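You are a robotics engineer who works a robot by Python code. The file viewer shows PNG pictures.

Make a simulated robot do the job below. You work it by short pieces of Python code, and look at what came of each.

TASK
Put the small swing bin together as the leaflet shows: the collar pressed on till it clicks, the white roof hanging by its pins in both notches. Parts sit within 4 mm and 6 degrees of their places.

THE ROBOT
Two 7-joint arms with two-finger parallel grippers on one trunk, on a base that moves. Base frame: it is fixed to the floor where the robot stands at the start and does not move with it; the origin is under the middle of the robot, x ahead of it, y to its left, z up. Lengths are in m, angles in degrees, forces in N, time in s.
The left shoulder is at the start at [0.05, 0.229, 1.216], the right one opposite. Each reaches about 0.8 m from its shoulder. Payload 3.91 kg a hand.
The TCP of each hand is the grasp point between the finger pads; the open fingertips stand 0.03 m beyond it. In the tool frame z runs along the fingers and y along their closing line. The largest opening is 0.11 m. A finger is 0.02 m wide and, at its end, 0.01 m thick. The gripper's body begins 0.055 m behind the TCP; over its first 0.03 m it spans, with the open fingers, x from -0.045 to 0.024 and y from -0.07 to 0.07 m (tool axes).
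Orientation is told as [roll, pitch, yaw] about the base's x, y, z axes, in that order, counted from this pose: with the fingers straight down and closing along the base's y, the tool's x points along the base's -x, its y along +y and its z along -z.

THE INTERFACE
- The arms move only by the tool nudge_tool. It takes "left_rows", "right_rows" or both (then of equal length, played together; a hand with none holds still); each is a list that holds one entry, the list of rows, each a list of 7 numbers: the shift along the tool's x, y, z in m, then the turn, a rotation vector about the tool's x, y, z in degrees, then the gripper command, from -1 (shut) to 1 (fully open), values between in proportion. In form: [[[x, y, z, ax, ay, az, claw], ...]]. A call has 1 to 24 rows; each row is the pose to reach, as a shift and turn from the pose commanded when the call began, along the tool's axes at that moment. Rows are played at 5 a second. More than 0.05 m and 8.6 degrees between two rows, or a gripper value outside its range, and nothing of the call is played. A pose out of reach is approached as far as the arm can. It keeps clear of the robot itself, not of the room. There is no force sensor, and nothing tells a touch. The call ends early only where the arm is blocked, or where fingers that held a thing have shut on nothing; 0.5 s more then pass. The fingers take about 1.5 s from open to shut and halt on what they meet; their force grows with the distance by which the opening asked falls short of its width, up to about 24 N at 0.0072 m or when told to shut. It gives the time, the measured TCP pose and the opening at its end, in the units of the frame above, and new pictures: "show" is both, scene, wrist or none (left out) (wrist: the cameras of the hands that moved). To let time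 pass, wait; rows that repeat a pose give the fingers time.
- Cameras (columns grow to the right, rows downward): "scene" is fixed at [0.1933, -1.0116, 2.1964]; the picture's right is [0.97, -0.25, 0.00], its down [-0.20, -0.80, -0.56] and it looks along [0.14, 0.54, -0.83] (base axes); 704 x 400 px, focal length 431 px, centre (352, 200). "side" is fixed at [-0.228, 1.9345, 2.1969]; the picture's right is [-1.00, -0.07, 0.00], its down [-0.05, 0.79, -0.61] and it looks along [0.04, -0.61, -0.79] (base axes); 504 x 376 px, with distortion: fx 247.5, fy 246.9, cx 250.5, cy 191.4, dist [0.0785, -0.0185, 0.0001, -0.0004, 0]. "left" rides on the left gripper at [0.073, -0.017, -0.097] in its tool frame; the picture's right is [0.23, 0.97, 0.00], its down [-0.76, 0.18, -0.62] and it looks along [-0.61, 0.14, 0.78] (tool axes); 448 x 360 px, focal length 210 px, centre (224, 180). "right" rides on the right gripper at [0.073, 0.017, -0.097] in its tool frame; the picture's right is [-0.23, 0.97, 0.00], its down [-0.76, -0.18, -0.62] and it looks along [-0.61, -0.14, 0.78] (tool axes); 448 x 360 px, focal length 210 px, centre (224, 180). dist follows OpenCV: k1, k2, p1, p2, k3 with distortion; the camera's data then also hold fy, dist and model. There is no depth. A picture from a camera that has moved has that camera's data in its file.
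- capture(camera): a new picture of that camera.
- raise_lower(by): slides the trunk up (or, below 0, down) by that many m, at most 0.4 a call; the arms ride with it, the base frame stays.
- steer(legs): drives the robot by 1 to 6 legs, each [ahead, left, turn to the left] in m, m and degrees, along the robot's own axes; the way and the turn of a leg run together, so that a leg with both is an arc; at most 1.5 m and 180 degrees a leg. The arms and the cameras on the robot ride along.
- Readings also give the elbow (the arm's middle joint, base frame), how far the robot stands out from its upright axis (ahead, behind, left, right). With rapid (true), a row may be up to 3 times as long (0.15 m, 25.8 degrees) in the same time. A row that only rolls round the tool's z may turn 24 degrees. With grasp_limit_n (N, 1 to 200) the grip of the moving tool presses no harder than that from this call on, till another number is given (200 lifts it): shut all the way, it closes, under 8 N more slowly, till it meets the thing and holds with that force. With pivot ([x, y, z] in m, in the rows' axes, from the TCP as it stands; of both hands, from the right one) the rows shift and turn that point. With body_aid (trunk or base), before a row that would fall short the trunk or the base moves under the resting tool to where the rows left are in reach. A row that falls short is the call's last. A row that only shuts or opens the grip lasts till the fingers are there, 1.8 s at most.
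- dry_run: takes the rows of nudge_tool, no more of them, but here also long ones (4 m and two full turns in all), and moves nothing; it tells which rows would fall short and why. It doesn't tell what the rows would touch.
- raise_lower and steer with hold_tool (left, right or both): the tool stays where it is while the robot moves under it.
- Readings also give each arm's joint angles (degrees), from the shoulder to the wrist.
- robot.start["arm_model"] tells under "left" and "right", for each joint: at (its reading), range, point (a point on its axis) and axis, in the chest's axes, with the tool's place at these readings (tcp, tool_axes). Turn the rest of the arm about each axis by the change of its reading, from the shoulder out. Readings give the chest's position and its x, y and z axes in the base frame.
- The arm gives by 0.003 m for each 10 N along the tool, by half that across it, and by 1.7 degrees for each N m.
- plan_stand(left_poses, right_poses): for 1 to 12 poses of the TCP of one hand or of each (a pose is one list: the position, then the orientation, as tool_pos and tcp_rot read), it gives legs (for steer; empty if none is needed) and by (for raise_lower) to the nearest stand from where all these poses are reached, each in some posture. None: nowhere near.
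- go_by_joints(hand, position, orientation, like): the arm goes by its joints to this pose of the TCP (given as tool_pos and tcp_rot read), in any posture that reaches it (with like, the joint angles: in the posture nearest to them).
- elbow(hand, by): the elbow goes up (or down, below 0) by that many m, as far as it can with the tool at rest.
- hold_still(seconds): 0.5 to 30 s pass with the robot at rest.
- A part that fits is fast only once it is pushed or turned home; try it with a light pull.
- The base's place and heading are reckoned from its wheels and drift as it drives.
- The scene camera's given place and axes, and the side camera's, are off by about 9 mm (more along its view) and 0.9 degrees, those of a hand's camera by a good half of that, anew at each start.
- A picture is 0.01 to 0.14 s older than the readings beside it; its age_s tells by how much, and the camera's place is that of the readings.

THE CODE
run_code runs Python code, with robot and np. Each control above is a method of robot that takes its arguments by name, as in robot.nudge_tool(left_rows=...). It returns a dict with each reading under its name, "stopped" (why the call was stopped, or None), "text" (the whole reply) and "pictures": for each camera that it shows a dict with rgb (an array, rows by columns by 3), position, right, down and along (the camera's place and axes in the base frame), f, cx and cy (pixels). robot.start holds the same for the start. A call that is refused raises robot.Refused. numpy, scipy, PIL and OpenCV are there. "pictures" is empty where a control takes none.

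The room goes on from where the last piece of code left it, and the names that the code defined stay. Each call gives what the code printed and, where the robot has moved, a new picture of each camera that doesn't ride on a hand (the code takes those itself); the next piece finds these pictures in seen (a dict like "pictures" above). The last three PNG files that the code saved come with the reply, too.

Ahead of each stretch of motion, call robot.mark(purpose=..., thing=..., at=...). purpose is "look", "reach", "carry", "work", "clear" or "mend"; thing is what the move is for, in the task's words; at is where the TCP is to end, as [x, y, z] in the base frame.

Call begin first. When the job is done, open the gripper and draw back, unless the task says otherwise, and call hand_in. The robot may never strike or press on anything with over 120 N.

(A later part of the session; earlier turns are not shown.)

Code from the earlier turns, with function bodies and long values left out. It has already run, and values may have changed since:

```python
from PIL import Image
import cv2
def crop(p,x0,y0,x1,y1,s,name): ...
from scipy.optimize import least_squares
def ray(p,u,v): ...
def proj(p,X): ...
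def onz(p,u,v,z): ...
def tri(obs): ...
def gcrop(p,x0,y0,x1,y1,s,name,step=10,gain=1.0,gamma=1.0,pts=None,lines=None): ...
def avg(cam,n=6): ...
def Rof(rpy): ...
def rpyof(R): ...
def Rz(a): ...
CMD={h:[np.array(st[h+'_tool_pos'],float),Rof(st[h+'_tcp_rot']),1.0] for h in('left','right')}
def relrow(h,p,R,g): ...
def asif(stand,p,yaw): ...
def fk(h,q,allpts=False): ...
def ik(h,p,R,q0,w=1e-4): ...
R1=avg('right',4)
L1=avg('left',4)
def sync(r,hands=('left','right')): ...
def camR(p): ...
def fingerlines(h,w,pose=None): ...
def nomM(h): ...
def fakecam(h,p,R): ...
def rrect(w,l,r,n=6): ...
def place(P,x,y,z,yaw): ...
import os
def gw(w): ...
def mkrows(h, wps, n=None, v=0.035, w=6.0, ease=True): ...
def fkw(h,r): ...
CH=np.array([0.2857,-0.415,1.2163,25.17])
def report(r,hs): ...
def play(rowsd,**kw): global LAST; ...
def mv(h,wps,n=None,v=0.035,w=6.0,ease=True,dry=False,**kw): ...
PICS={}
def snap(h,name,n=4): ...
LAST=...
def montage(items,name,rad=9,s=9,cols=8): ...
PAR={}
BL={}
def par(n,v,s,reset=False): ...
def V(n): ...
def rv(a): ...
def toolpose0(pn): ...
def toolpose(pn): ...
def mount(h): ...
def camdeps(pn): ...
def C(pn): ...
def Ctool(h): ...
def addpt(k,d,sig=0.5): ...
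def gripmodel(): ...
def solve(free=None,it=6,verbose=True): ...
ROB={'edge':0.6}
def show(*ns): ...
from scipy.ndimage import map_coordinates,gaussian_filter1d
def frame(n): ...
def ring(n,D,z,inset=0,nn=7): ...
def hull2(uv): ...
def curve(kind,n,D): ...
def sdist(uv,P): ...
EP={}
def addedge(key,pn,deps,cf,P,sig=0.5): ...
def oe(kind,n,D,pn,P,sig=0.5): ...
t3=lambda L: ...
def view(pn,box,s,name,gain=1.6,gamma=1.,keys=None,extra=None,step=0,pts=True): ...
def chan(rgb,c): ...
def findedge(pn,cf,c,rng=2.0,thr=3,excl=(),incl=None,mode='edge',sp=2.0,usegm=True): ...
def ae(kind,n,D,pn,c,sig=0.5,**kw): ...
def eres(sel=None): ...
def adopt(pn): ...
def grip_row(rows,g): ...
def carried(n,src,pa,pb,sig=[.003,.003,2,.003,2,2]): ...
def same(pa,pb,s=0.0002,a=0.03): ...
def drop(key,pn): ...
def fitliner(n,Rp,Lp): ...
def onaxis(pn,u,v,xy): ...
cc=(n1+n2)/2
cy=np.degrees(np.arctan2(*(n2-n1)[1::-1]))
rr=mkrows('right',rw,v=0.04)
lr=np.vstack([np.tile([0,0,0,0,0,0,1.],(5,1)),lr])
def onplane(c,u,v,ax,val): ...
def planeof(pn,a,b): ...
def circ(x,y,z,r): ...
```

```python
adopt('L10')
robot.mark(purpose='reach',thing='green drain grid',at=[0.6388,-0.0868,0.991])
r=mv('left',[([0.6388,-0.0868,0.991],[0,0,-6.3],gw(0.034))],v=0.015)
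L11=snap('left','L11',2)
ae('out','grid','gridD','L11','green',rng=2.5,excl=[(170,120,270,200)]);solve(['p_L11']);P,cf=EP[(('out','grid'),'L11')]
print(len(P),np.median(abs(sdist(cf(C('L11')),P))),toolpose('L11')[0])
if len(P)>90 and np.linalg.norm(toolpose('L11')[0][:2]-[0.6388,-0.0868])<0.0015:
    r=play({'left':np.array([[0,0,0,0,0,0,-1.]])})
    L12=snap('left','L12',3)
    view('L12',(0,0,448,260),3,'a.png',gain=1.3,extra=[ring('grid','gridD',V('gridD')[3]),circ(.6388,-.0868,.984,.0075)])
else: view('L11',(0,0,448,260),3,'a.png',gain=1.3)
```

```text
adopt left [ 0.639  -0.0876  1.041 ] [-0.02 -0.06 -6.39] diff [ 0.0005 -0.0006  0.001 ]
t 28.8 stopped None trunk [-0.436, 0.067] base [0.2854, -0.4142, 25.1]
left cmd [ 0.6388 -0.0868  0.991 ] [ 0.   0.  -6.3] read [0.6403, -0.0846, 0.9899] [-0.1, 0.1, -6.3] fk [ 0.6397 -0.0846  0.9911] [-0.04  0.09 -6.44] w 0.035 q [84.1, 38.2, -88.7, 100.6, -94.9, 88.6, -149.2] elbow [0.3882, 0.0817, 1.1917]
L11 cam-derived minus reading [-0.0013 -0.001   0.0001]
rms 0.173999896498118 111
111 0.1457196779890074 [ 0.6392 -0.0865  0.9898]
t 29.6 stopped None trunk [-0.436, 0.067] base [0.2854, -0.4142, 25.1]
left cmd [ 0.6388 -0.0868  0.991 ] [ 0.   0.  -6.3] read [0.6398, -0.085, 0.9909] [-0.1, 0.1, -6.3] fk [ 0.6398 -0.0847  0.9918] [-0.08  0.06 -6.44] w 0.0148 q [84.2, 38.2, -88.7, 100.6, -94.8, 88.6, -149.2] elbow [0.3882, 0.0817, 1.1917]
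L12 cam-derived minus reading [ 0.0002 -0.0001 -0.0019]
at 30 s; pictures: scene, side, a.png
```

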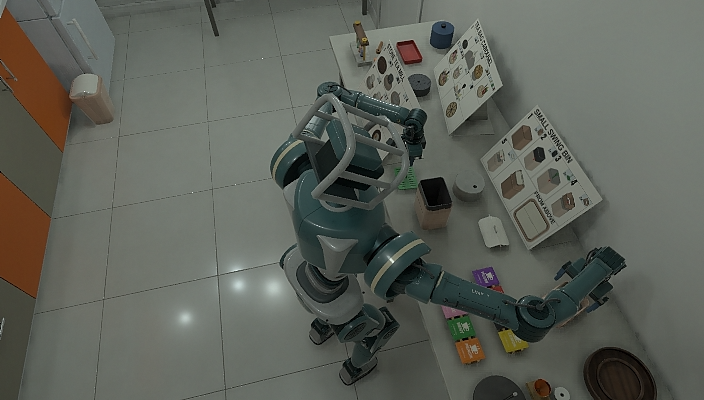

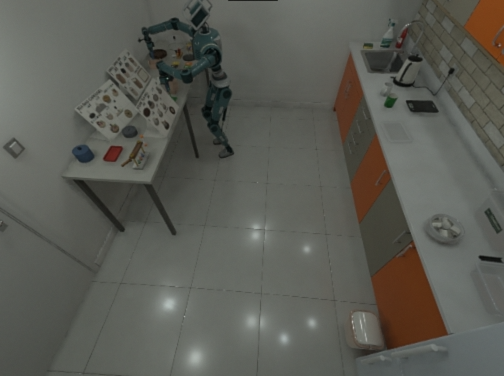

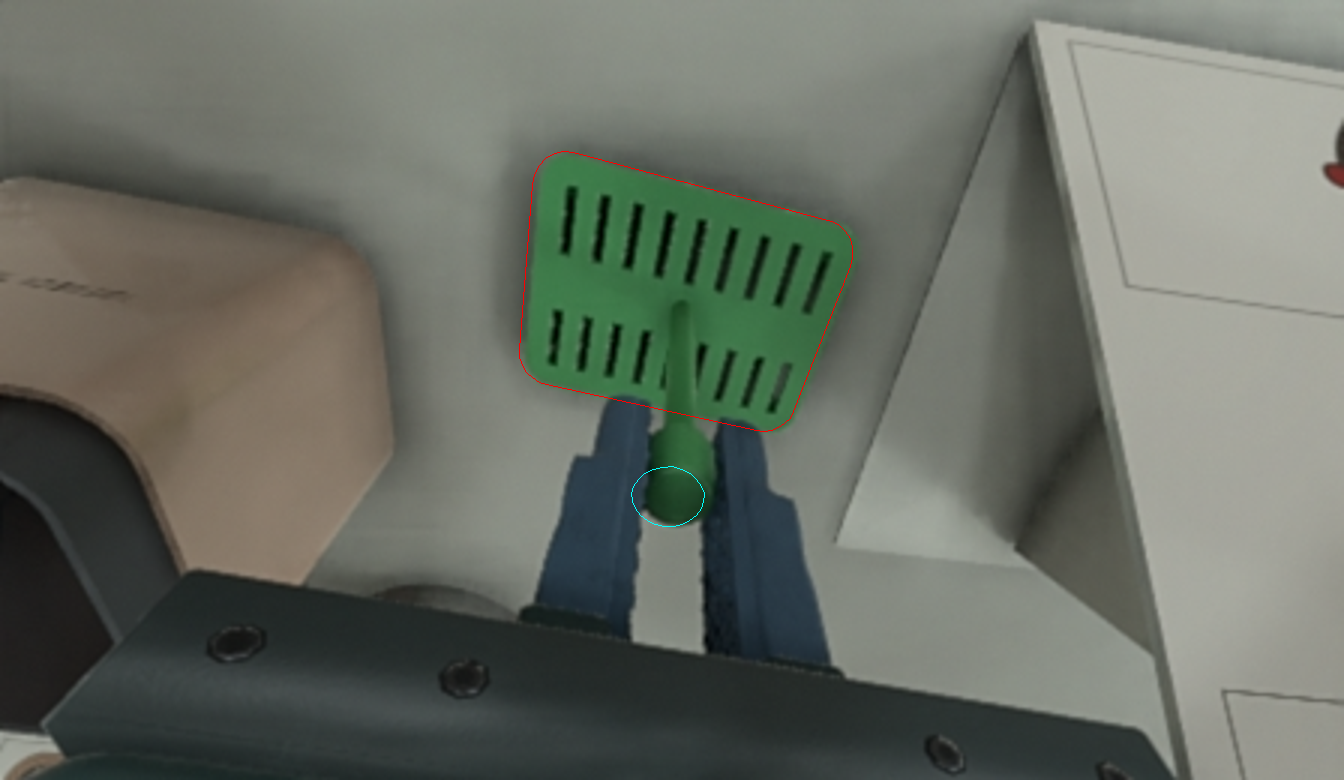

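```python
same('L11','L12',0.0004,0.05)
robot.mark(purpose='carry',thing='green drain grid',at=[0.6744,-0.259,1.139])
r=mv('left',[([0.6388,-0.089,1.06],[0,0,-6.3],None),([0.643,-0.108,1.14],[0,0,-5.7],None),([0.659,-0.18,1.158],[0,0,-4.5],None),([0.6742,-0.2592,1.139],[0,0,-3.55],None)],v=0.03)
L13=snap('left','L13')
solve(['p_L12'])
carried('grid13','grid','L12','L13',sig=[.004,.004,3,.001,2,2])
def fitgrid(n,Lp):
    for it in range(3):
        ae('out',n,'gridD',Lp,'green',rng=3.5 if it==0 else 2,excl=[(195,125,262,200)])
        ae('in','liner9','linerD',Lp,'dark',rng=2,thr=2,excl=[(150,120,270,200)])
        ae('hull','body9','bodyD',Lp,'tan',rng=2,excl=[(150,90,320,200)])
        solve([n,'p_'+Lp],it=4)
    show(n,'liner9','p_'+Lp);eres([Lp]);print(toolpose(Lp)[0],rpyof(toolpose(Lp)[1]))
fitgrid('grid13','L13')
view('L13',(155,20,305,160),7,'a.png',gain=1.5,gamma=0.7);view('L13',(155,20,305,160),7,'b.png',gain=1.5,gamma=0.7,keys=[])
```

```text
t 32.6 stopped None trunk [-0.436, 0.067] base [0.2854, -0.4142, 25.1]
left cmd [ 0.6742 -0.2592  1.139 ] [ 0.    0.   -3.55] read [0.6753, -0.2586, 1.1387] [0.2, 0.2, -3.4] fk [ 0.6747 -0.2576  1.1377] [ 0.25  0.15 -3.43] w 0.0148 q [102.9, 10.5, -85.3, 89.6, -77.3, 97.3, -128.2] elbow [0.4901, -0.0266, 1.288]
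rms 0.36641330893607243 6
L13 cam-derived minus reading [-0.0005 -0.0005  0.0001]
predicted grid13 [ 0.6742 -0.2587 -3.3754  0.1489  0.3073  0.0903]
rms 0.33943161576491526 275
rms 0.2965791002010547 257
rms 0.2644706582631995 247
grid13 [ 0.6712 -0.2588 -3.1493  0.1496 -0.5377 -0.1502] +- [0.0003 0.0003 0.3264 0.0007 1.2156 1.0168]
liner9 [ 0.6741 -0.2587 -3.5677  0.004   0.1391  0.1552] +- [0.0008 0.0007 0.1477 0.0005 0.1888 0.2542]
p_L13 [-0.0007  0.0004 -0.0007  0.0102 -0.0204 -0.0023] +- [0.0002 0.0003 0.0006 0.0923 0.0687 0.0926]
('out', 'grid13') L13 136 med -0.0 mad 0.11
('in', 'liner9') L13 28 med 0.18 mad 0.47
('hull', 'body9') L13 83 med -0.0 mad 0.28
[ 0.6744 -0.2585  1.1381] [ 0.221   0.1872 -3.4224]
at 33 s; pictures: scene, side, a.png, b.png
```

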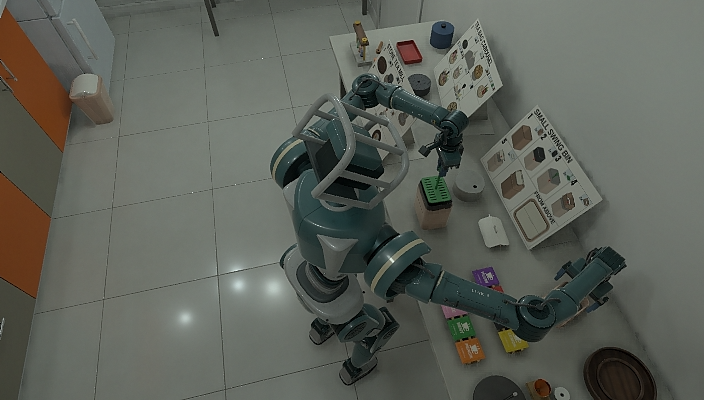

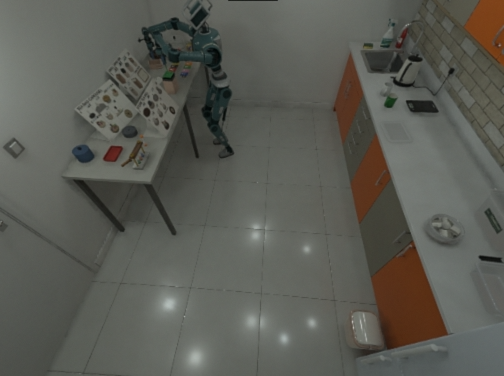

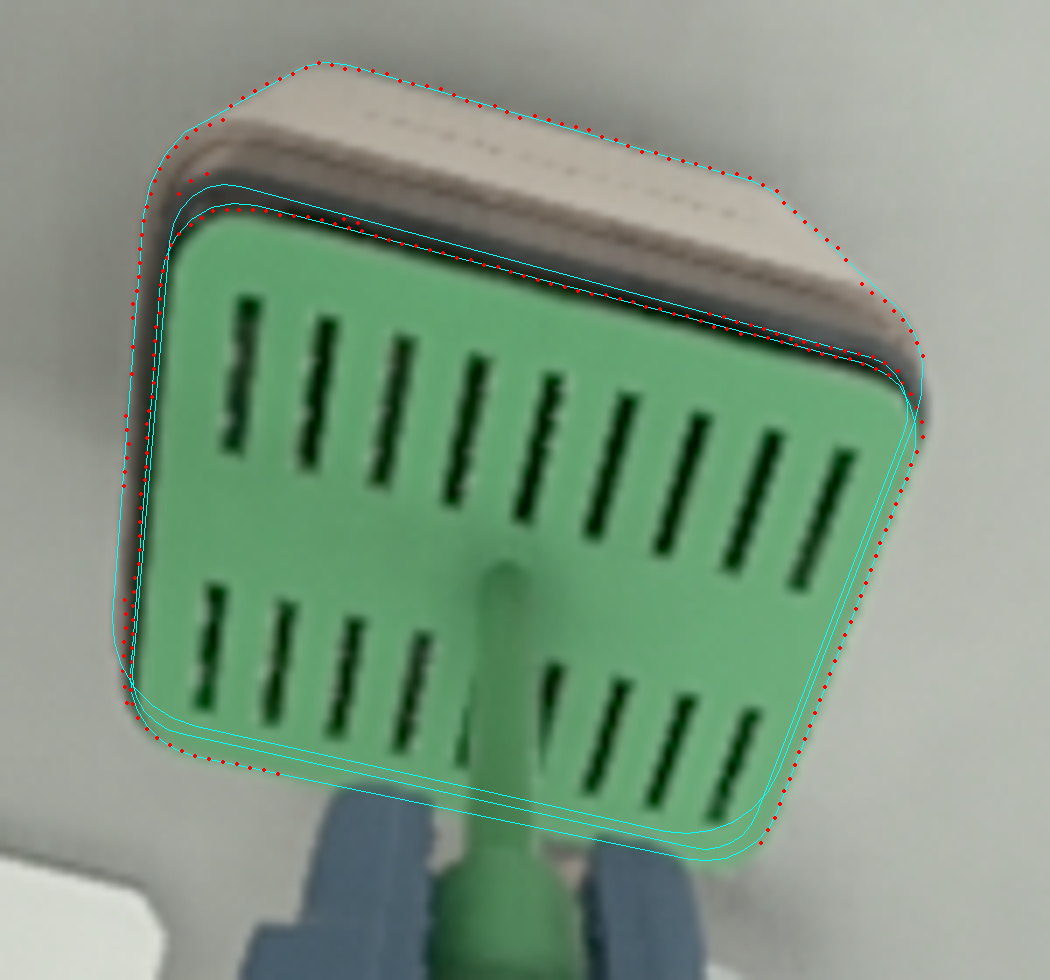

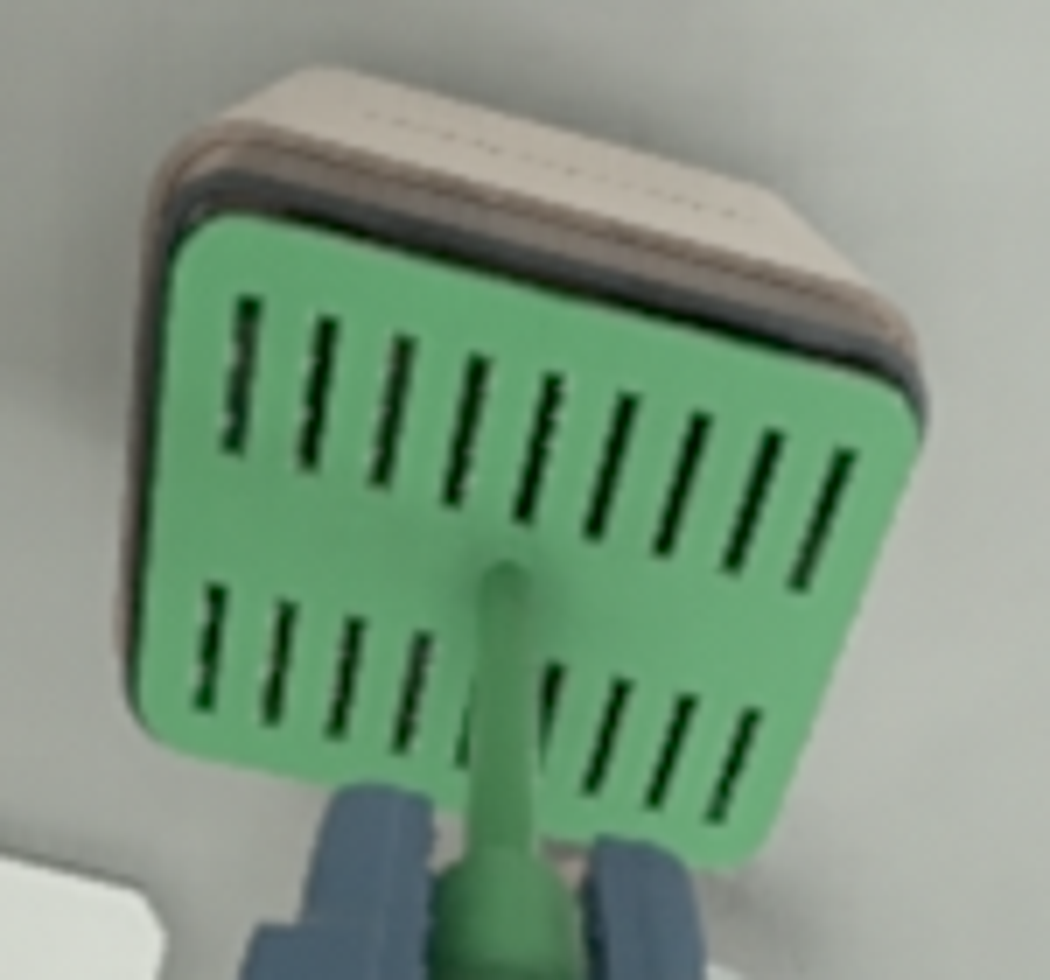

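```python
def ortho(pn,n,z,X,Y):
    p,R=frame(n);xx,yy=np.meshgrid(X,Y);P=np.stack([xx.ravel(),yy.ravel(),np.full(xx.size,z)],1)@R.T+p
    uv=proj(C(pn),P);I=cv2.GaussianBlur(PICS[pn]['rgb'][...,1].astype(float),(0,0),0.7)
    a=map_coordinates(I,[uv[:,1]-.5,uv[:,0]-.5],order=1).reshape(xx.shape);return a/cv2.GaussianBlur(a,(0,0),6)
X=np.arange(-.034,.0341,.001);Y=np.arange(-.047,.0471,.001)
T=ortho('L11','grid',.008,X,Y);msk=~((np.abs(Y)[:,None]<.012)&(X[None]>-.005))
def slotfit(n,pn):
    v0=V(n).copy()
    def f(d):
        PAR[n]['v'][:]=v0+np.r_[d[0]/1e3,d[1]/1e3,d[2],d[3]/1e3,d[4],d[5]]
        return np.r_[(ortho(pn,n,.008,X,Y)-T)[msk],(V(n)[3]-PAR[n]['m'][3])*500,d[4]*.2,d[5]*.2]
    s=least_squares(f,np.zeros(6),diff_step=None,x_scale=1.);f(s.x);print(n,V(n))
slotfit('grid13','L13')
carried('grid12','grid','L11','L12');slotfit('grid12','L12');print(V('grid'))
drop(('out','grid13'),'L13')
ae('in','liner9','linerD','L13','dark',rng=2,thr=2,incl=[(198,40,280,75)]);ae('out','liner9','linerD','L13','dark',rng=1.5,thr=2,incl=[(180,35,285,75)])
ae('hull','body9','bodyD','L13','tan',rng=2,excl=[(150,75,320,200)]);ae('out','body9','bodyD','L13','dark',rng=1.5,thr=3,incl=[(170,30,290,70),(170,30,182,105)])
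solve(['p_L13']);slotfit('grid13','L13');show('p_L13');eres(['L13'])
view('L13',(155,20,305,160),7,'a.png',gain=1.5,gamma=0.7,extra=[ring('grid13','gridD',.008)])
```

```text
grid13 [ 0.6735 -0.258  -3.3674  0.1479 -0.1824  0.1568]
predicted grid12 [ 0.6388 -0.0864 -6.2999  0.      0.0093 -0.0151]
grid12 [ 0.6387 -0.0863 -6.3005 -0.0007 -0.2762 -0.1717]
[ 0.6386 -0.0867 -6.3114 -0.      0.     -0.    ]
rms 0.3417312015783912 236
grid13 [ 0.6733 -0.2581 -3.4321  0.1485 -0.0933  0.1828]
p_L13 [-0.0009  0.0002  0.      0.0199 -0.0269 -0.0708] +- [0.0002 0.0003 0.0006 0.0917 0.0641 0.0784]
('in', 'liner9') L13 17 med -0.05 mad 0.13
('hull', 'body9') L13 76 med -0.17 mad 0.29
('out', 'liner9') L13 53 med 0.19 mad 0.2
('out', 'body9') L13 90 med -0.64 mad 0.64
at 33 s; pictures: a.png
```

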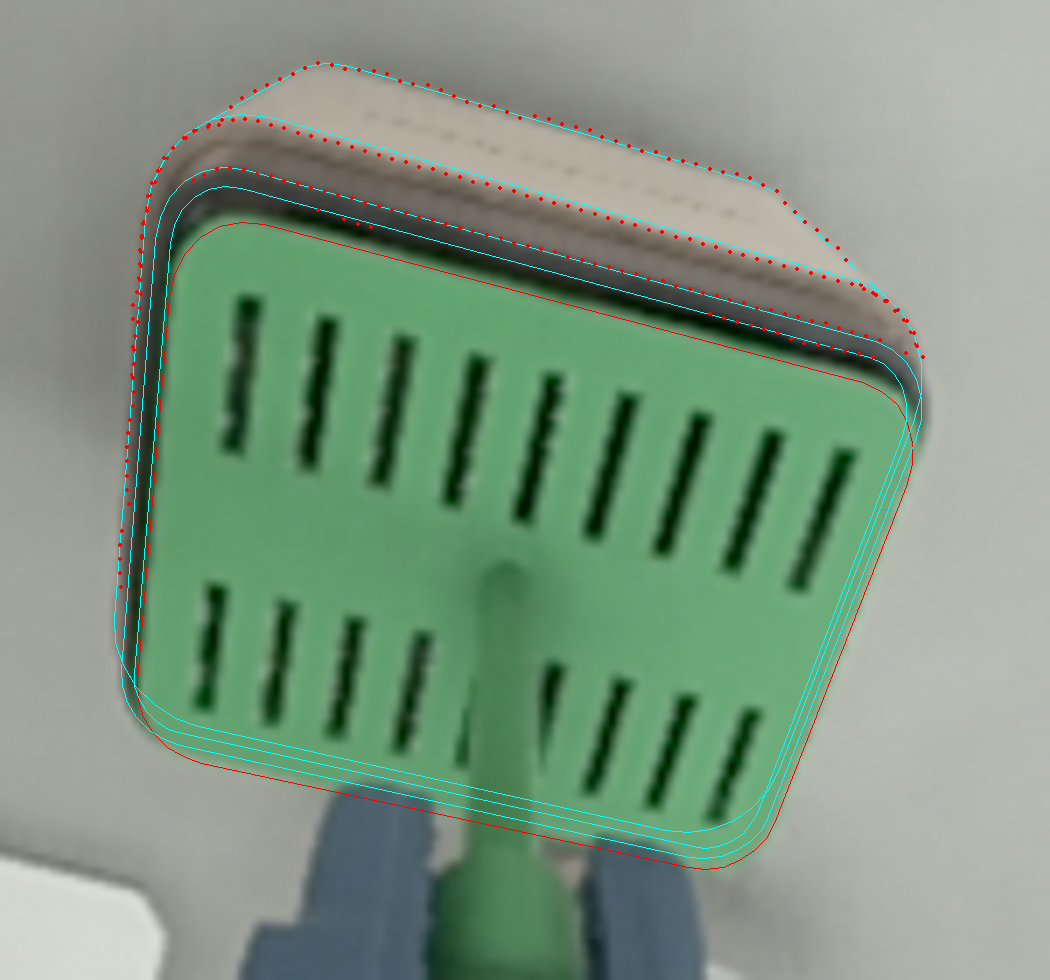

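```python
p,R,g=CMD['left']
robot.mark(purpose='carry',thing='green drain grid',at=[0.675,-0.2598,0.997])
r=mv('left',[(p+[0.0008,-0.0006,-0.004],rv([0,0,-0.1])@R,None),(p+[0.0009,-0.0006,-0.03],rv([0,0,-0.1])@R,None)],n=4)
L14=snap('left','L14',3)
carried('grid14','grid13','L13','L14',sig=[.004,.004,3,.001,2,2]);slotfit('grid14','L14')
view('L14',(140,10,320,190),5,'a.png',gain=1.5,gamma=0.7,extra=[ring('grid14','gridD',.008),ring('liner9','linerD',V('linerD')[3])])
```

```text
t 33.8 stopped None trunk [-0.436, 0.067] base [0.2854, -0.4142, 25.1]
left cmd [ 0.6751 -0.2598  1.109 ] [ 0.    0.   -3.65] read [0.6756, -0.2587, 1.1082] [0.2, 0.2, -3.4] fk [ 0.6755 -0.2577  1.1069] [ 0.25  0.27 -3.44] w 0.0148 q [100.0, 10.8, -87.3, 91.1, -80.0, 94.7, -127.7] elbow [0.4911, -0.0207, 1.2697]
L14 cam-derived minus reading [-0.0008  0.0005 -0.0004]
predicted grid14 [ 0.6743 -0.2579 -3.4099  0.1177 -0.0888  0.2056]
grid14 [ 0.6743 -0.2578 -3.3606  0.1179  0.5457  0.3491]
at 34 s; pictures: scene, side, a.png
```

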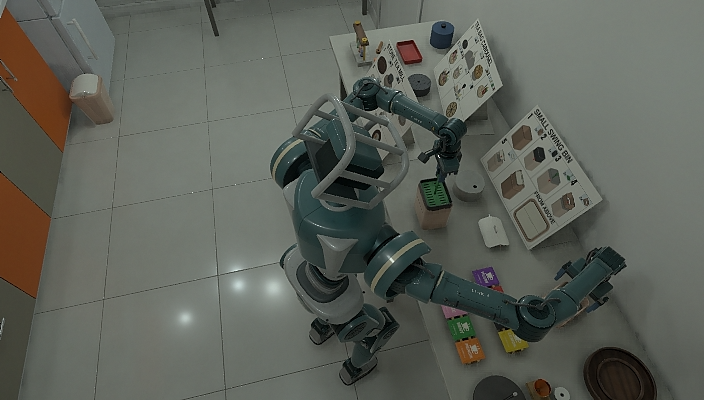

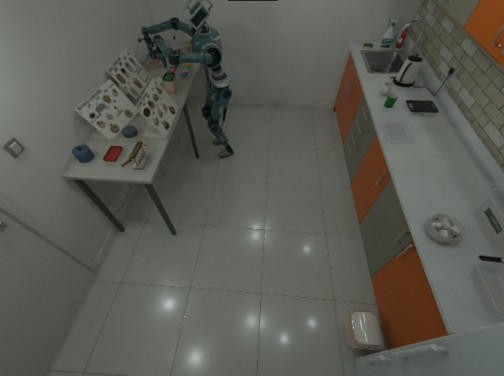

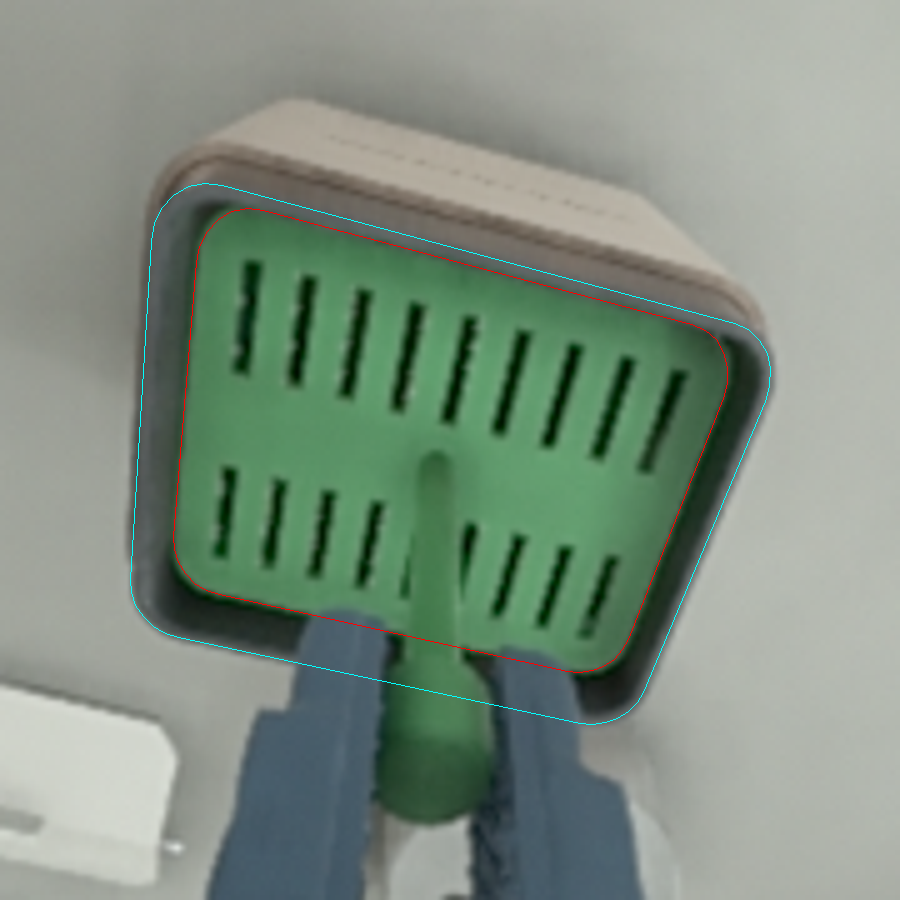

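```python
p,R,g=CMD['left']
rows=mkrows('left',[(p+[-0.0002,-0.0007,-0.111],None,None)],n=9)
r=play({'left':grip_row(rows,gw(0.04))})
L15=snap('left','L15',4)
carried('grid15','grid14','L14','L15',sig=[.004,.004,3,.001,2,2])
g=V('grid15')
view('L15',(60,30,400,250),4,'a.png',gain=1.5,gamma=0.6,extra=[ring('grid15','gridD',.008),ring('liner9','linerD',V('linerD')[3]),circ(g[0],g[1],.9835+g[3],.007)])
gcrop(PICS['R10'],135,0,295,195,6,'b.png',gain=1.6)
```

```text
t 36.2 stopped None trunk [-0.436, 0.067] base [0.2854, -0.4142, 25.1]
left cmd [ 0.6749 -0.2605  0.998 ] [ 0.    0.   -3.65] read [0.6754, -0.2595, 0.9965] [0.3, 0.2, -3.4] fk [ 0.6751 -0.2582  0.9963] [ 0.21  0.19 -3.46] w 0.0398 q [90.8, 10.9, -96.3, 93.0, -89.5, 84.1, -126.6] elbow [0.4975, -0.0183, 1.2194]
L15 cam-derived minus reading [0.0005 0.001  0.001 ]
predicted grid15 [ 0.6747 -0.2583 -3.3386  0.0069  0.5707  0.351 ]
at 36 s; pictures: scene, side, a.png, b.png
```

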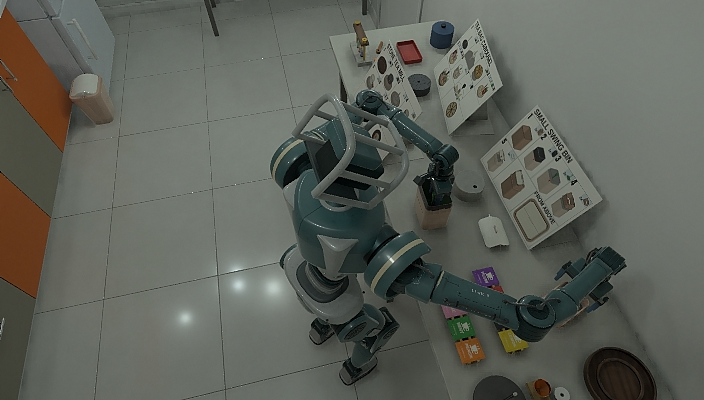

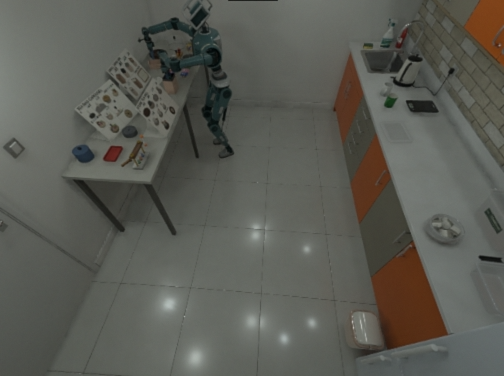

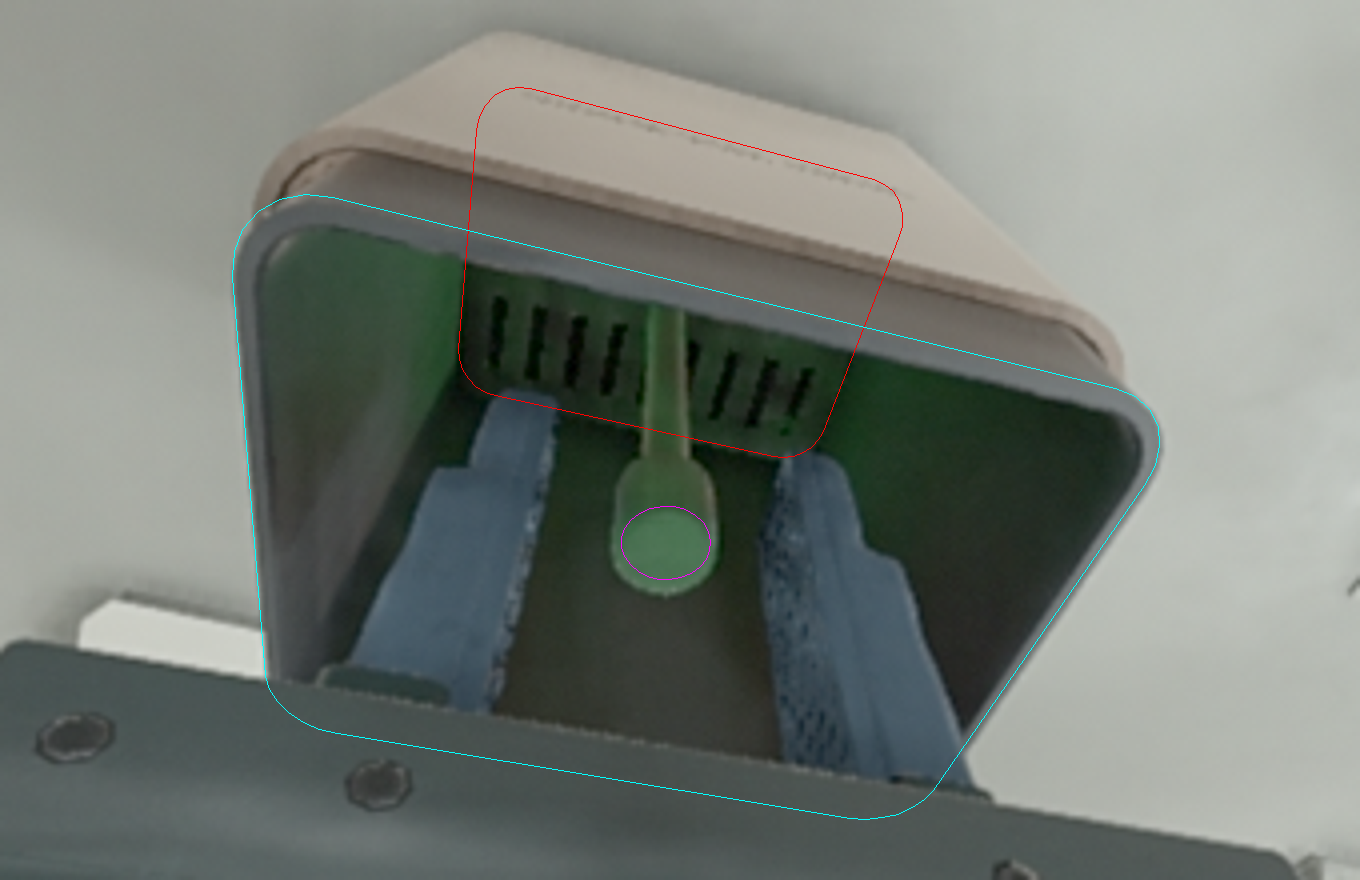

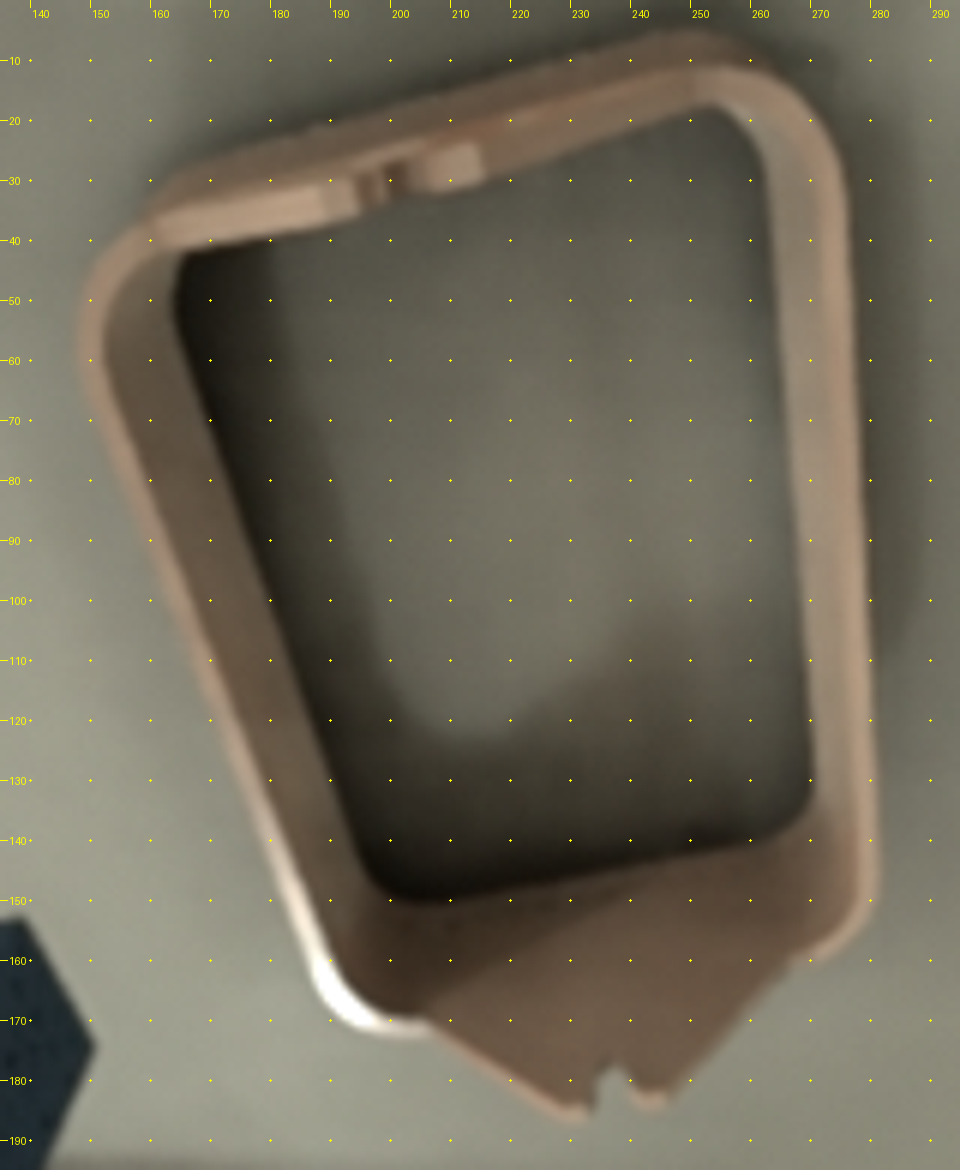

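```python
drop(('out','body9'),'L13')
ae('out','liner9','linerD','L15','dark',rng=2,thr=3,excl=[(125,0,338,135),(0,195,448,360)],usegm=False);ae('in','liner9','linerD','L15','dark',rng=2.5,thr=3,incl=[(140,60,350,140)],usegm=False)
ae('in','body9','bodyD','L15','dark',rng=2,thr=3,incl=[(128,60,338,122)],usegm=False,sig=1);ae('out','body9','bodyD','L15','dark',rng=2,thr=3,incl=[(120,55,345,122)],excl=[(0,80,140,200)],usegm=False)
ae('hull','body9','bodyD','L15','tan',rng=2,incl=[(120,30,345,122)],excl=[(0,80,140,200)],sig=1)
par('col',[.9579,-.691,cy-90,0,0,0],[.05,.05,10,1e-5,1e-3,1e-3])
par('colD',[.095,.123,.016,.047,.003],[.003,.003,.003,.01,.001])
par('colE',[.004,.010,.013,.076,.008,.031,.069],[.002,.005,.005,.005,.003,.005,.005]) # skirt outset, ledge z, skirt top z, gable top z, gable top half, gable base half, notch bottom z
def gable(n,s,inset,notch=True):
    w,l,r_,h,t=V('colD');o,hs,hk,hg,a,b,hn=V('colE');p,R=frame(n)
    pr=[(-b,h),(-a,hg)]+([(-.0045,hg),(-.0025,hg-.002),(-.0025,hn+.001),(0,hn),(.0025,hn+.001),(.0025,hg-.002),(.0045,hg)] if notch else [])+[(a,hg),(b,h)]
    return np.array([(x,s*(l/2-inset*t),z) for x,z in pr])@R.T+p
def ccurve(kind,n):
    if kind in('out','in','mid'): return curve(kind,n,'colD')
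    if kind=='ledge': return lambda c:proj(c,ring(n,'colD',V('colE')[1],V('colD')[4]))
    if kind=='skirt': return lambda c:hull2(proj(c,np.vstack([ring(n,'colD',0,-V('colE')[0]),ring(n,'colD',V('colE')[2],-V('colE')[0])])))
    if kind[0]=='g': return lambda c:proj(c,gable(n,1 if kind[1]=='+' else -1,{'o':0,'m':.5,'i':1}[kind[2]],False))
def ce(kind,n,pn,P,sig=.5): addedge((kind,n),pn,[n,'colD','colE','zt'],ccurve(kind,n),P,sig)
def cae(kind,n,pn,c,sig=.5,**kw): ce(kind,n,pn,findedge(pn,ccurve(kind,n),c,**kw),sig)
def cpt(n,pn,name,fn,uv,sig=.5):
    def f():
        p,R=frame(n);return (proj(C(pn),R@np.array(fn())+p)[0]-uv)/sig
    BL[('pt',n+name,pn)]=(camdeps(pn)+[n,'colD','colE','zt'],f)
a10=lambda L:np.array(L,float)/6+[135,0];aS=lambda L:np.array(L,float)/15+[528,272];aR1=lambda L:np.array(L,float)/11+[100,100];aL2=lambda L:np.array(L,float)/12+[75,75]
ce('out','col','R10',a10([(79,330),(92,265),(90,400),(200,680),(312,985),(345,1027),(410,1037),(820,953),(870,915),(878,850),(862,500),(846,200),(820,120),(770,75),(720,66)]),1)
ce('in','col','R10',a10([(103,340),(120,285),(220,670),(335,970),(838,450),(822,220)]),1)
ce('ledge','col','R10',a10([(174,300),(230,470),(360,860),(420,902),(600,872),(760,843),(812,800),(790,480),(767,180)]),.7)
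ce('skirt','col','R10',a10([(200,170),(350,122),(500,80),(680,33)]),1)
ce('g-o','col','R10',a10([(440,1042),(500,1083),(555,1117),(575,1120),(655,1109),(680,1097),(730,1035),(785,968)]),.7)
ce('g+i','col','R10',a10([(200,248),(330,221),(400,202),(482,180),(580,145),(690,106)]),.5)
ce('g+o','col','R10',a10([(160,212),(240,197),(320,181),(474,141),(680,74)]),.7)
ce('mid','col','SC',aS([(250,365),(350,293),(450,220),(540,155),(590,139),(905,440),(900,500),(800,572),(710,640),(600,720)]),.5)
ce('g+m','col','SC',aS([(665,172),(745,187),(800,203),(845,250)]),.5);ce('g-m','col','SC',aS([(282,472),(335,487),(390,505),(440,560)]),.5)
ce('skirt','col','SC',aS([(135,500),(220,610),(320,730),(400,812),(470,832),(540,795)]),.7)
ce('ledge','col','SC',aS([(520,222),(600,270),(700,385),(800,490)]),.7)
ce('skirt','col','R1',aR1([(250,160),(400,150),(560,143),(660,190),(720,360),(780,550),(795,610)]),1)
ce('out','col','R1',aR1([(122,320),(180,470),(250,620)]),1);ce('in','col','R1',aR1([(510,253),(570,300),(640,480),(708,690)]),.7)
ce('ledge','col','R1',aR1([(285,400),(360,560),(520,665),(670,650)]),1)
ce('g-i','col','R1',aR1([(340,338),(400,310),(470,272)]),1)
ce('skirt','col','L2',aL2([(330,150),(450,178),(530,260),(630,490)]),1)
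cpt('col','R10','nb',lambda:(0,-V('colD')[1]/2,V('colE')[6]),a10((613,1068)))
cpt('col','R10','t1',lambda:(V('colE')[4],V('colD')[1]/2-V('colD')[4]/2,V('colE')[3]),a10((479,160)))
cpt('col','R10','t2',lambda:(-V('colE')[4],V('colD')[1]/2-V('colD')[4]/2,V('colE')[3]),a10((324,201)))
ROB['edge']=20;solve(['col','colD','colE'],it=6);ROB['edge']=.6;solve(it=4)
show('m_left','m_right','zt','col','colD','colE','body9','bodyD','liner9','linerD','p_R10','p_L15');eres(['R10','L15'])
print(toolpose('R10')[0],rpyof(toolpose('R10')[1]))
view('R10',(135,0,295,195),6,'a.png',extra=[gable('col',-1,0),gable('col',1,1)]);view('SC',(528,272,598,335),12,'b.png');view('R1',(100,100,185,185),9,'c.png')
```

```text
rms 0.5373812272246823 112
rms 0.25574033210475766 6124
m_left [ 0.0016  0.0013 -0.0045  1.1021 -0.5236  0.1106] +- [0.0003 0.0002 0.0007 0.0514 0.0586 0.0603]
m_right [-0.0042 -0.0011  0.0063 -0.0686 -0.4737 -0.377 ] +- [0.0003 0.0002 0.0006 0.0498 0.07   0.0623]
zt [0.8619] +- [0.0007]
col [  0.9598  -0.6911 -71.5089  -0.       0.      -0.    ] +- [0.0006 0.0006 0.1875 0.     0.001  0.001 ]
colD [0.0947 0.1227 0.016  0.0466 0.0032] +- [0.0007 0.0007 0.0008 0.0012 0.0002]
colE [0.0032 0.0063 0.0128 0.0759 0.0077 0.0313 0.0642] +- [0.0004 0.0014 0.005  0.001  0.0002 0.0012 0.0012]
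body9 [ 0.6748 -0.2594 -3.6731] +- [0.0003 0.0003 0.1407]
bodyD [0.0955 0.1235 0.0167 0.1224 0.0024] +- [0.0002 0.0003 0.0003 0.0003 0.0001]
liner9 [ 0.6742 -0.2583 -3.4837  0.0044  0.1239  0.0918] +- [0.0006 0.0005 0.1006 0.0003 0.1666 0.2206]
linerD [0.0861 0.1141 0.0111 0.1372 0.0022] +- [0.0002 0.0002 0.0001 0.0003 0.    ]
p_R10 [-0.0002  0.0001  0.0004  0.0233  0.027  -0.01  ] +- [0.0007 0.0006 0.0006 0.0928 0.094  0.0914]
p_L15 [-0.0002  0.0002 -0.0003  0.0134  0.0122 -0.0095] +- [0.0003 0.0003 0.0003 0.0939 0.075  0.0801]
('out', 'liner9') L15 99 med 0.03 mad 0.11
('in', 'liner9') L15 105 med 0.06 mad 0.21
('in', 'body9') L15 43 med 0.1 mad 0.21
('out', 'body9') L15 22 med -0.06 mad 0.07
('hull', 'body9') L15 123 med -0.02 mad 0.25
('out', 'col') R10 15 med -0.04 mad 0.12
('in', 'col') R10 6 med -0.04 mad 0.29
('ledge', 'col') R10 9 med 0.04 mad 0.17
('skirt', 'col') R10 4 med -0.08 mad 0.2
('g-o', 'col') R10 8 med 0.09 mad 0.33
('g+i', 'col') R10 6 med 0.01 mad 0.08
('g+o', 'col') R10 5 med -0.02 mad 0.18
[ 0.9562 -0.6906  0.9952] [   0.1383   -0.1894 -161.0039]
at 36 s; pictures: a.png, b.png, c.png
```

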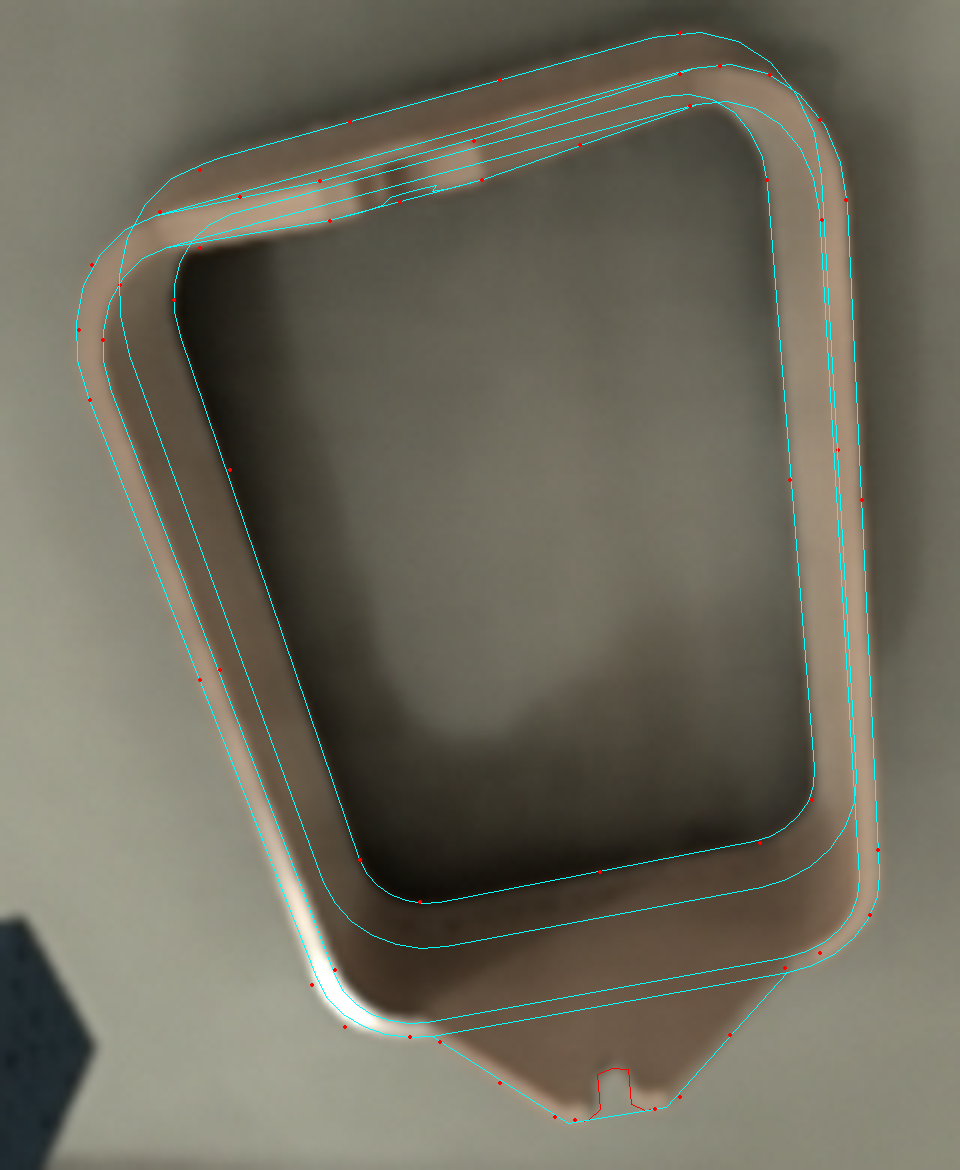

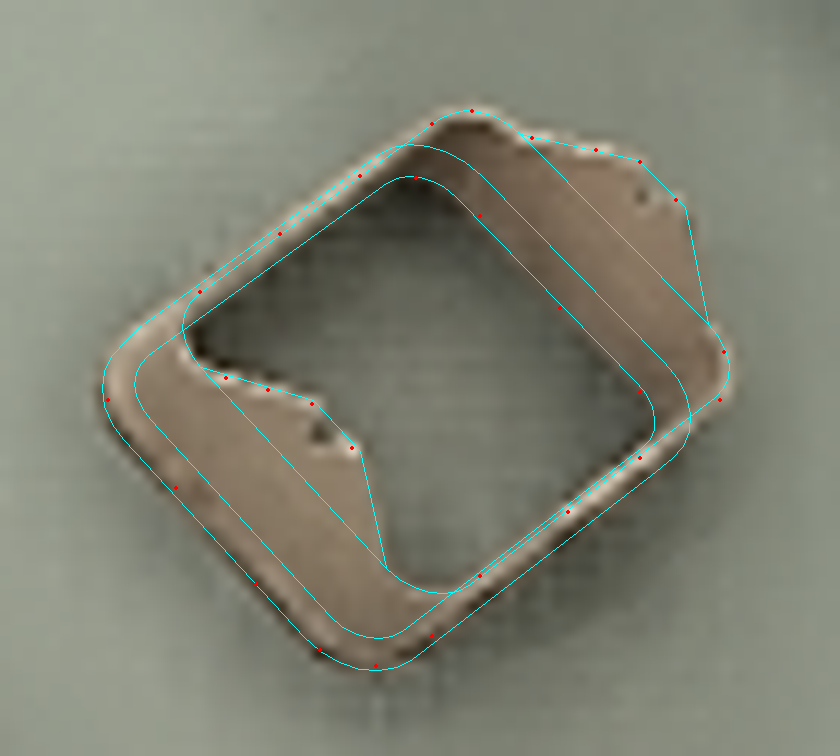

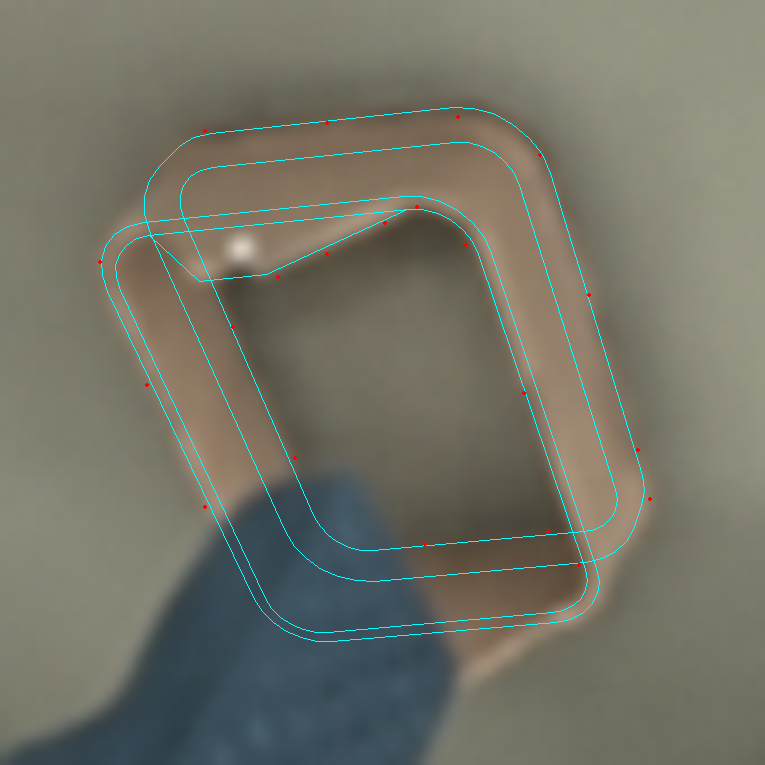

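```python
b=V('body9')
par('colT',[b[0],b[1],b[2],.116,0,0],[.05,.05,10,1e-5,1e-3,1e-3],reset=True)
lines=[ring('colT','colD',0,-.003),ring('colT','colD',.047),gable('colT',1,0),gable('colT',-1,0),ring('body9','bodyD',0)]
def fakecam2(h,p,R):
    t,M=mount(h);Cc=R@M
    return dict(position=np.array(p)+R@t,right=Cc[:,0],down=Cc[:,1],along=Cc[:,2],f=209.8,cx=224.,cy=180.,rgb=(L1 if h=='left' else R1)['rgb'])
cands=[([0.55,-0.125,1.09],[-38,-24,3]),([0.545,-0.14,1.08],[-36,-30,5]),([0.555,-0.11,1.10],[-42,-20,0])]
ims=[]
for (p,rpy) in cands:
    fc=fakecam2('left',p,Rof(rpy));print(fc['position'])
    gcrop(fc,0,0,448,260,1.5,'t.png',step=0,lines=lines);ims.append(np.array(Image.open('t.png')))
    q,e=ik('left',Rz(CH[3]).T@(np.array(p)-CH[:3]),Rz(CH[3]).T@Rof(rpy),np.array(LAST['left_joint angles']))
    print(q.round(),e,(fk('left',q,True)[2][[3,5]]@Rz(CH[3]).T+CH[:3]))
    print('extents',np.array([[0,-.065,.03],[0,.065,.03],[-.045,-.07,-.055],[-.045,.07,-.055]])@Rof(rpy).T+p)
    print(robot.dry_run(left_rows=[[relrow('left',[.675,-.26,1.07],Rof([0,0,-3.6]),0),relrow('left',p,Rof(rpy),1)]])['text'])
os.remove('t.png')
Image.fromarray(np.vstack(ims)).save('a.png')
```

```text
[ 0.443  -0.0805  1.1415]
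[  85.   72.  -82.  128.  -65.   56. -162.] 2.3170891108990275e-06 [[ 0.215   0.1235  1.2083]
 [ 0.483  -0.0114  1.2267]]
extents [[ 0.547  -0.1949  1.105 ]
 [ 0.5741 -0.0909  1.0318]
 [ 0.5571 -0.146   1.1873]
 [ 0.5863 -0.034   1.1085]]
every row is in reach
[ 0.4311 -0.1029  1.1218]
[  86.   74.  -86.  135.  -76.   47. -155.] 2.5303703421394434e-06 [[ 0.203   0.1226  1.21  ]
 [ 0.4587 -0.0354  1.2131]]
extents [[ 0.5442 -0.2106  1.0921]
 [ 0.5731 -0.1025  1.0259]
 [ 0.5433 -0.1645  1.1767]
 [ 0.5744 -0.0481  1.1054]]
every row is in reach
[ 0.4556 -0.0538  1.1552]
[  82.   69.  -77.  120.  -56.   64. -169.] 2.1452276885951667e-06 [[0.2272 0.1238 1.2028]
 [0.5067 0.0172 1.2326]]
extents [[ 0.5477 -0.1784  1.1199]
 [ 0.5775 -0.0818  1.0382]
 [ 0.5673 -0.1252  1.1978]
 [ 0.5993 -0.0212  1.1098]]
every row is in reach
at 36 s; pictures: scene, side, a.png
```

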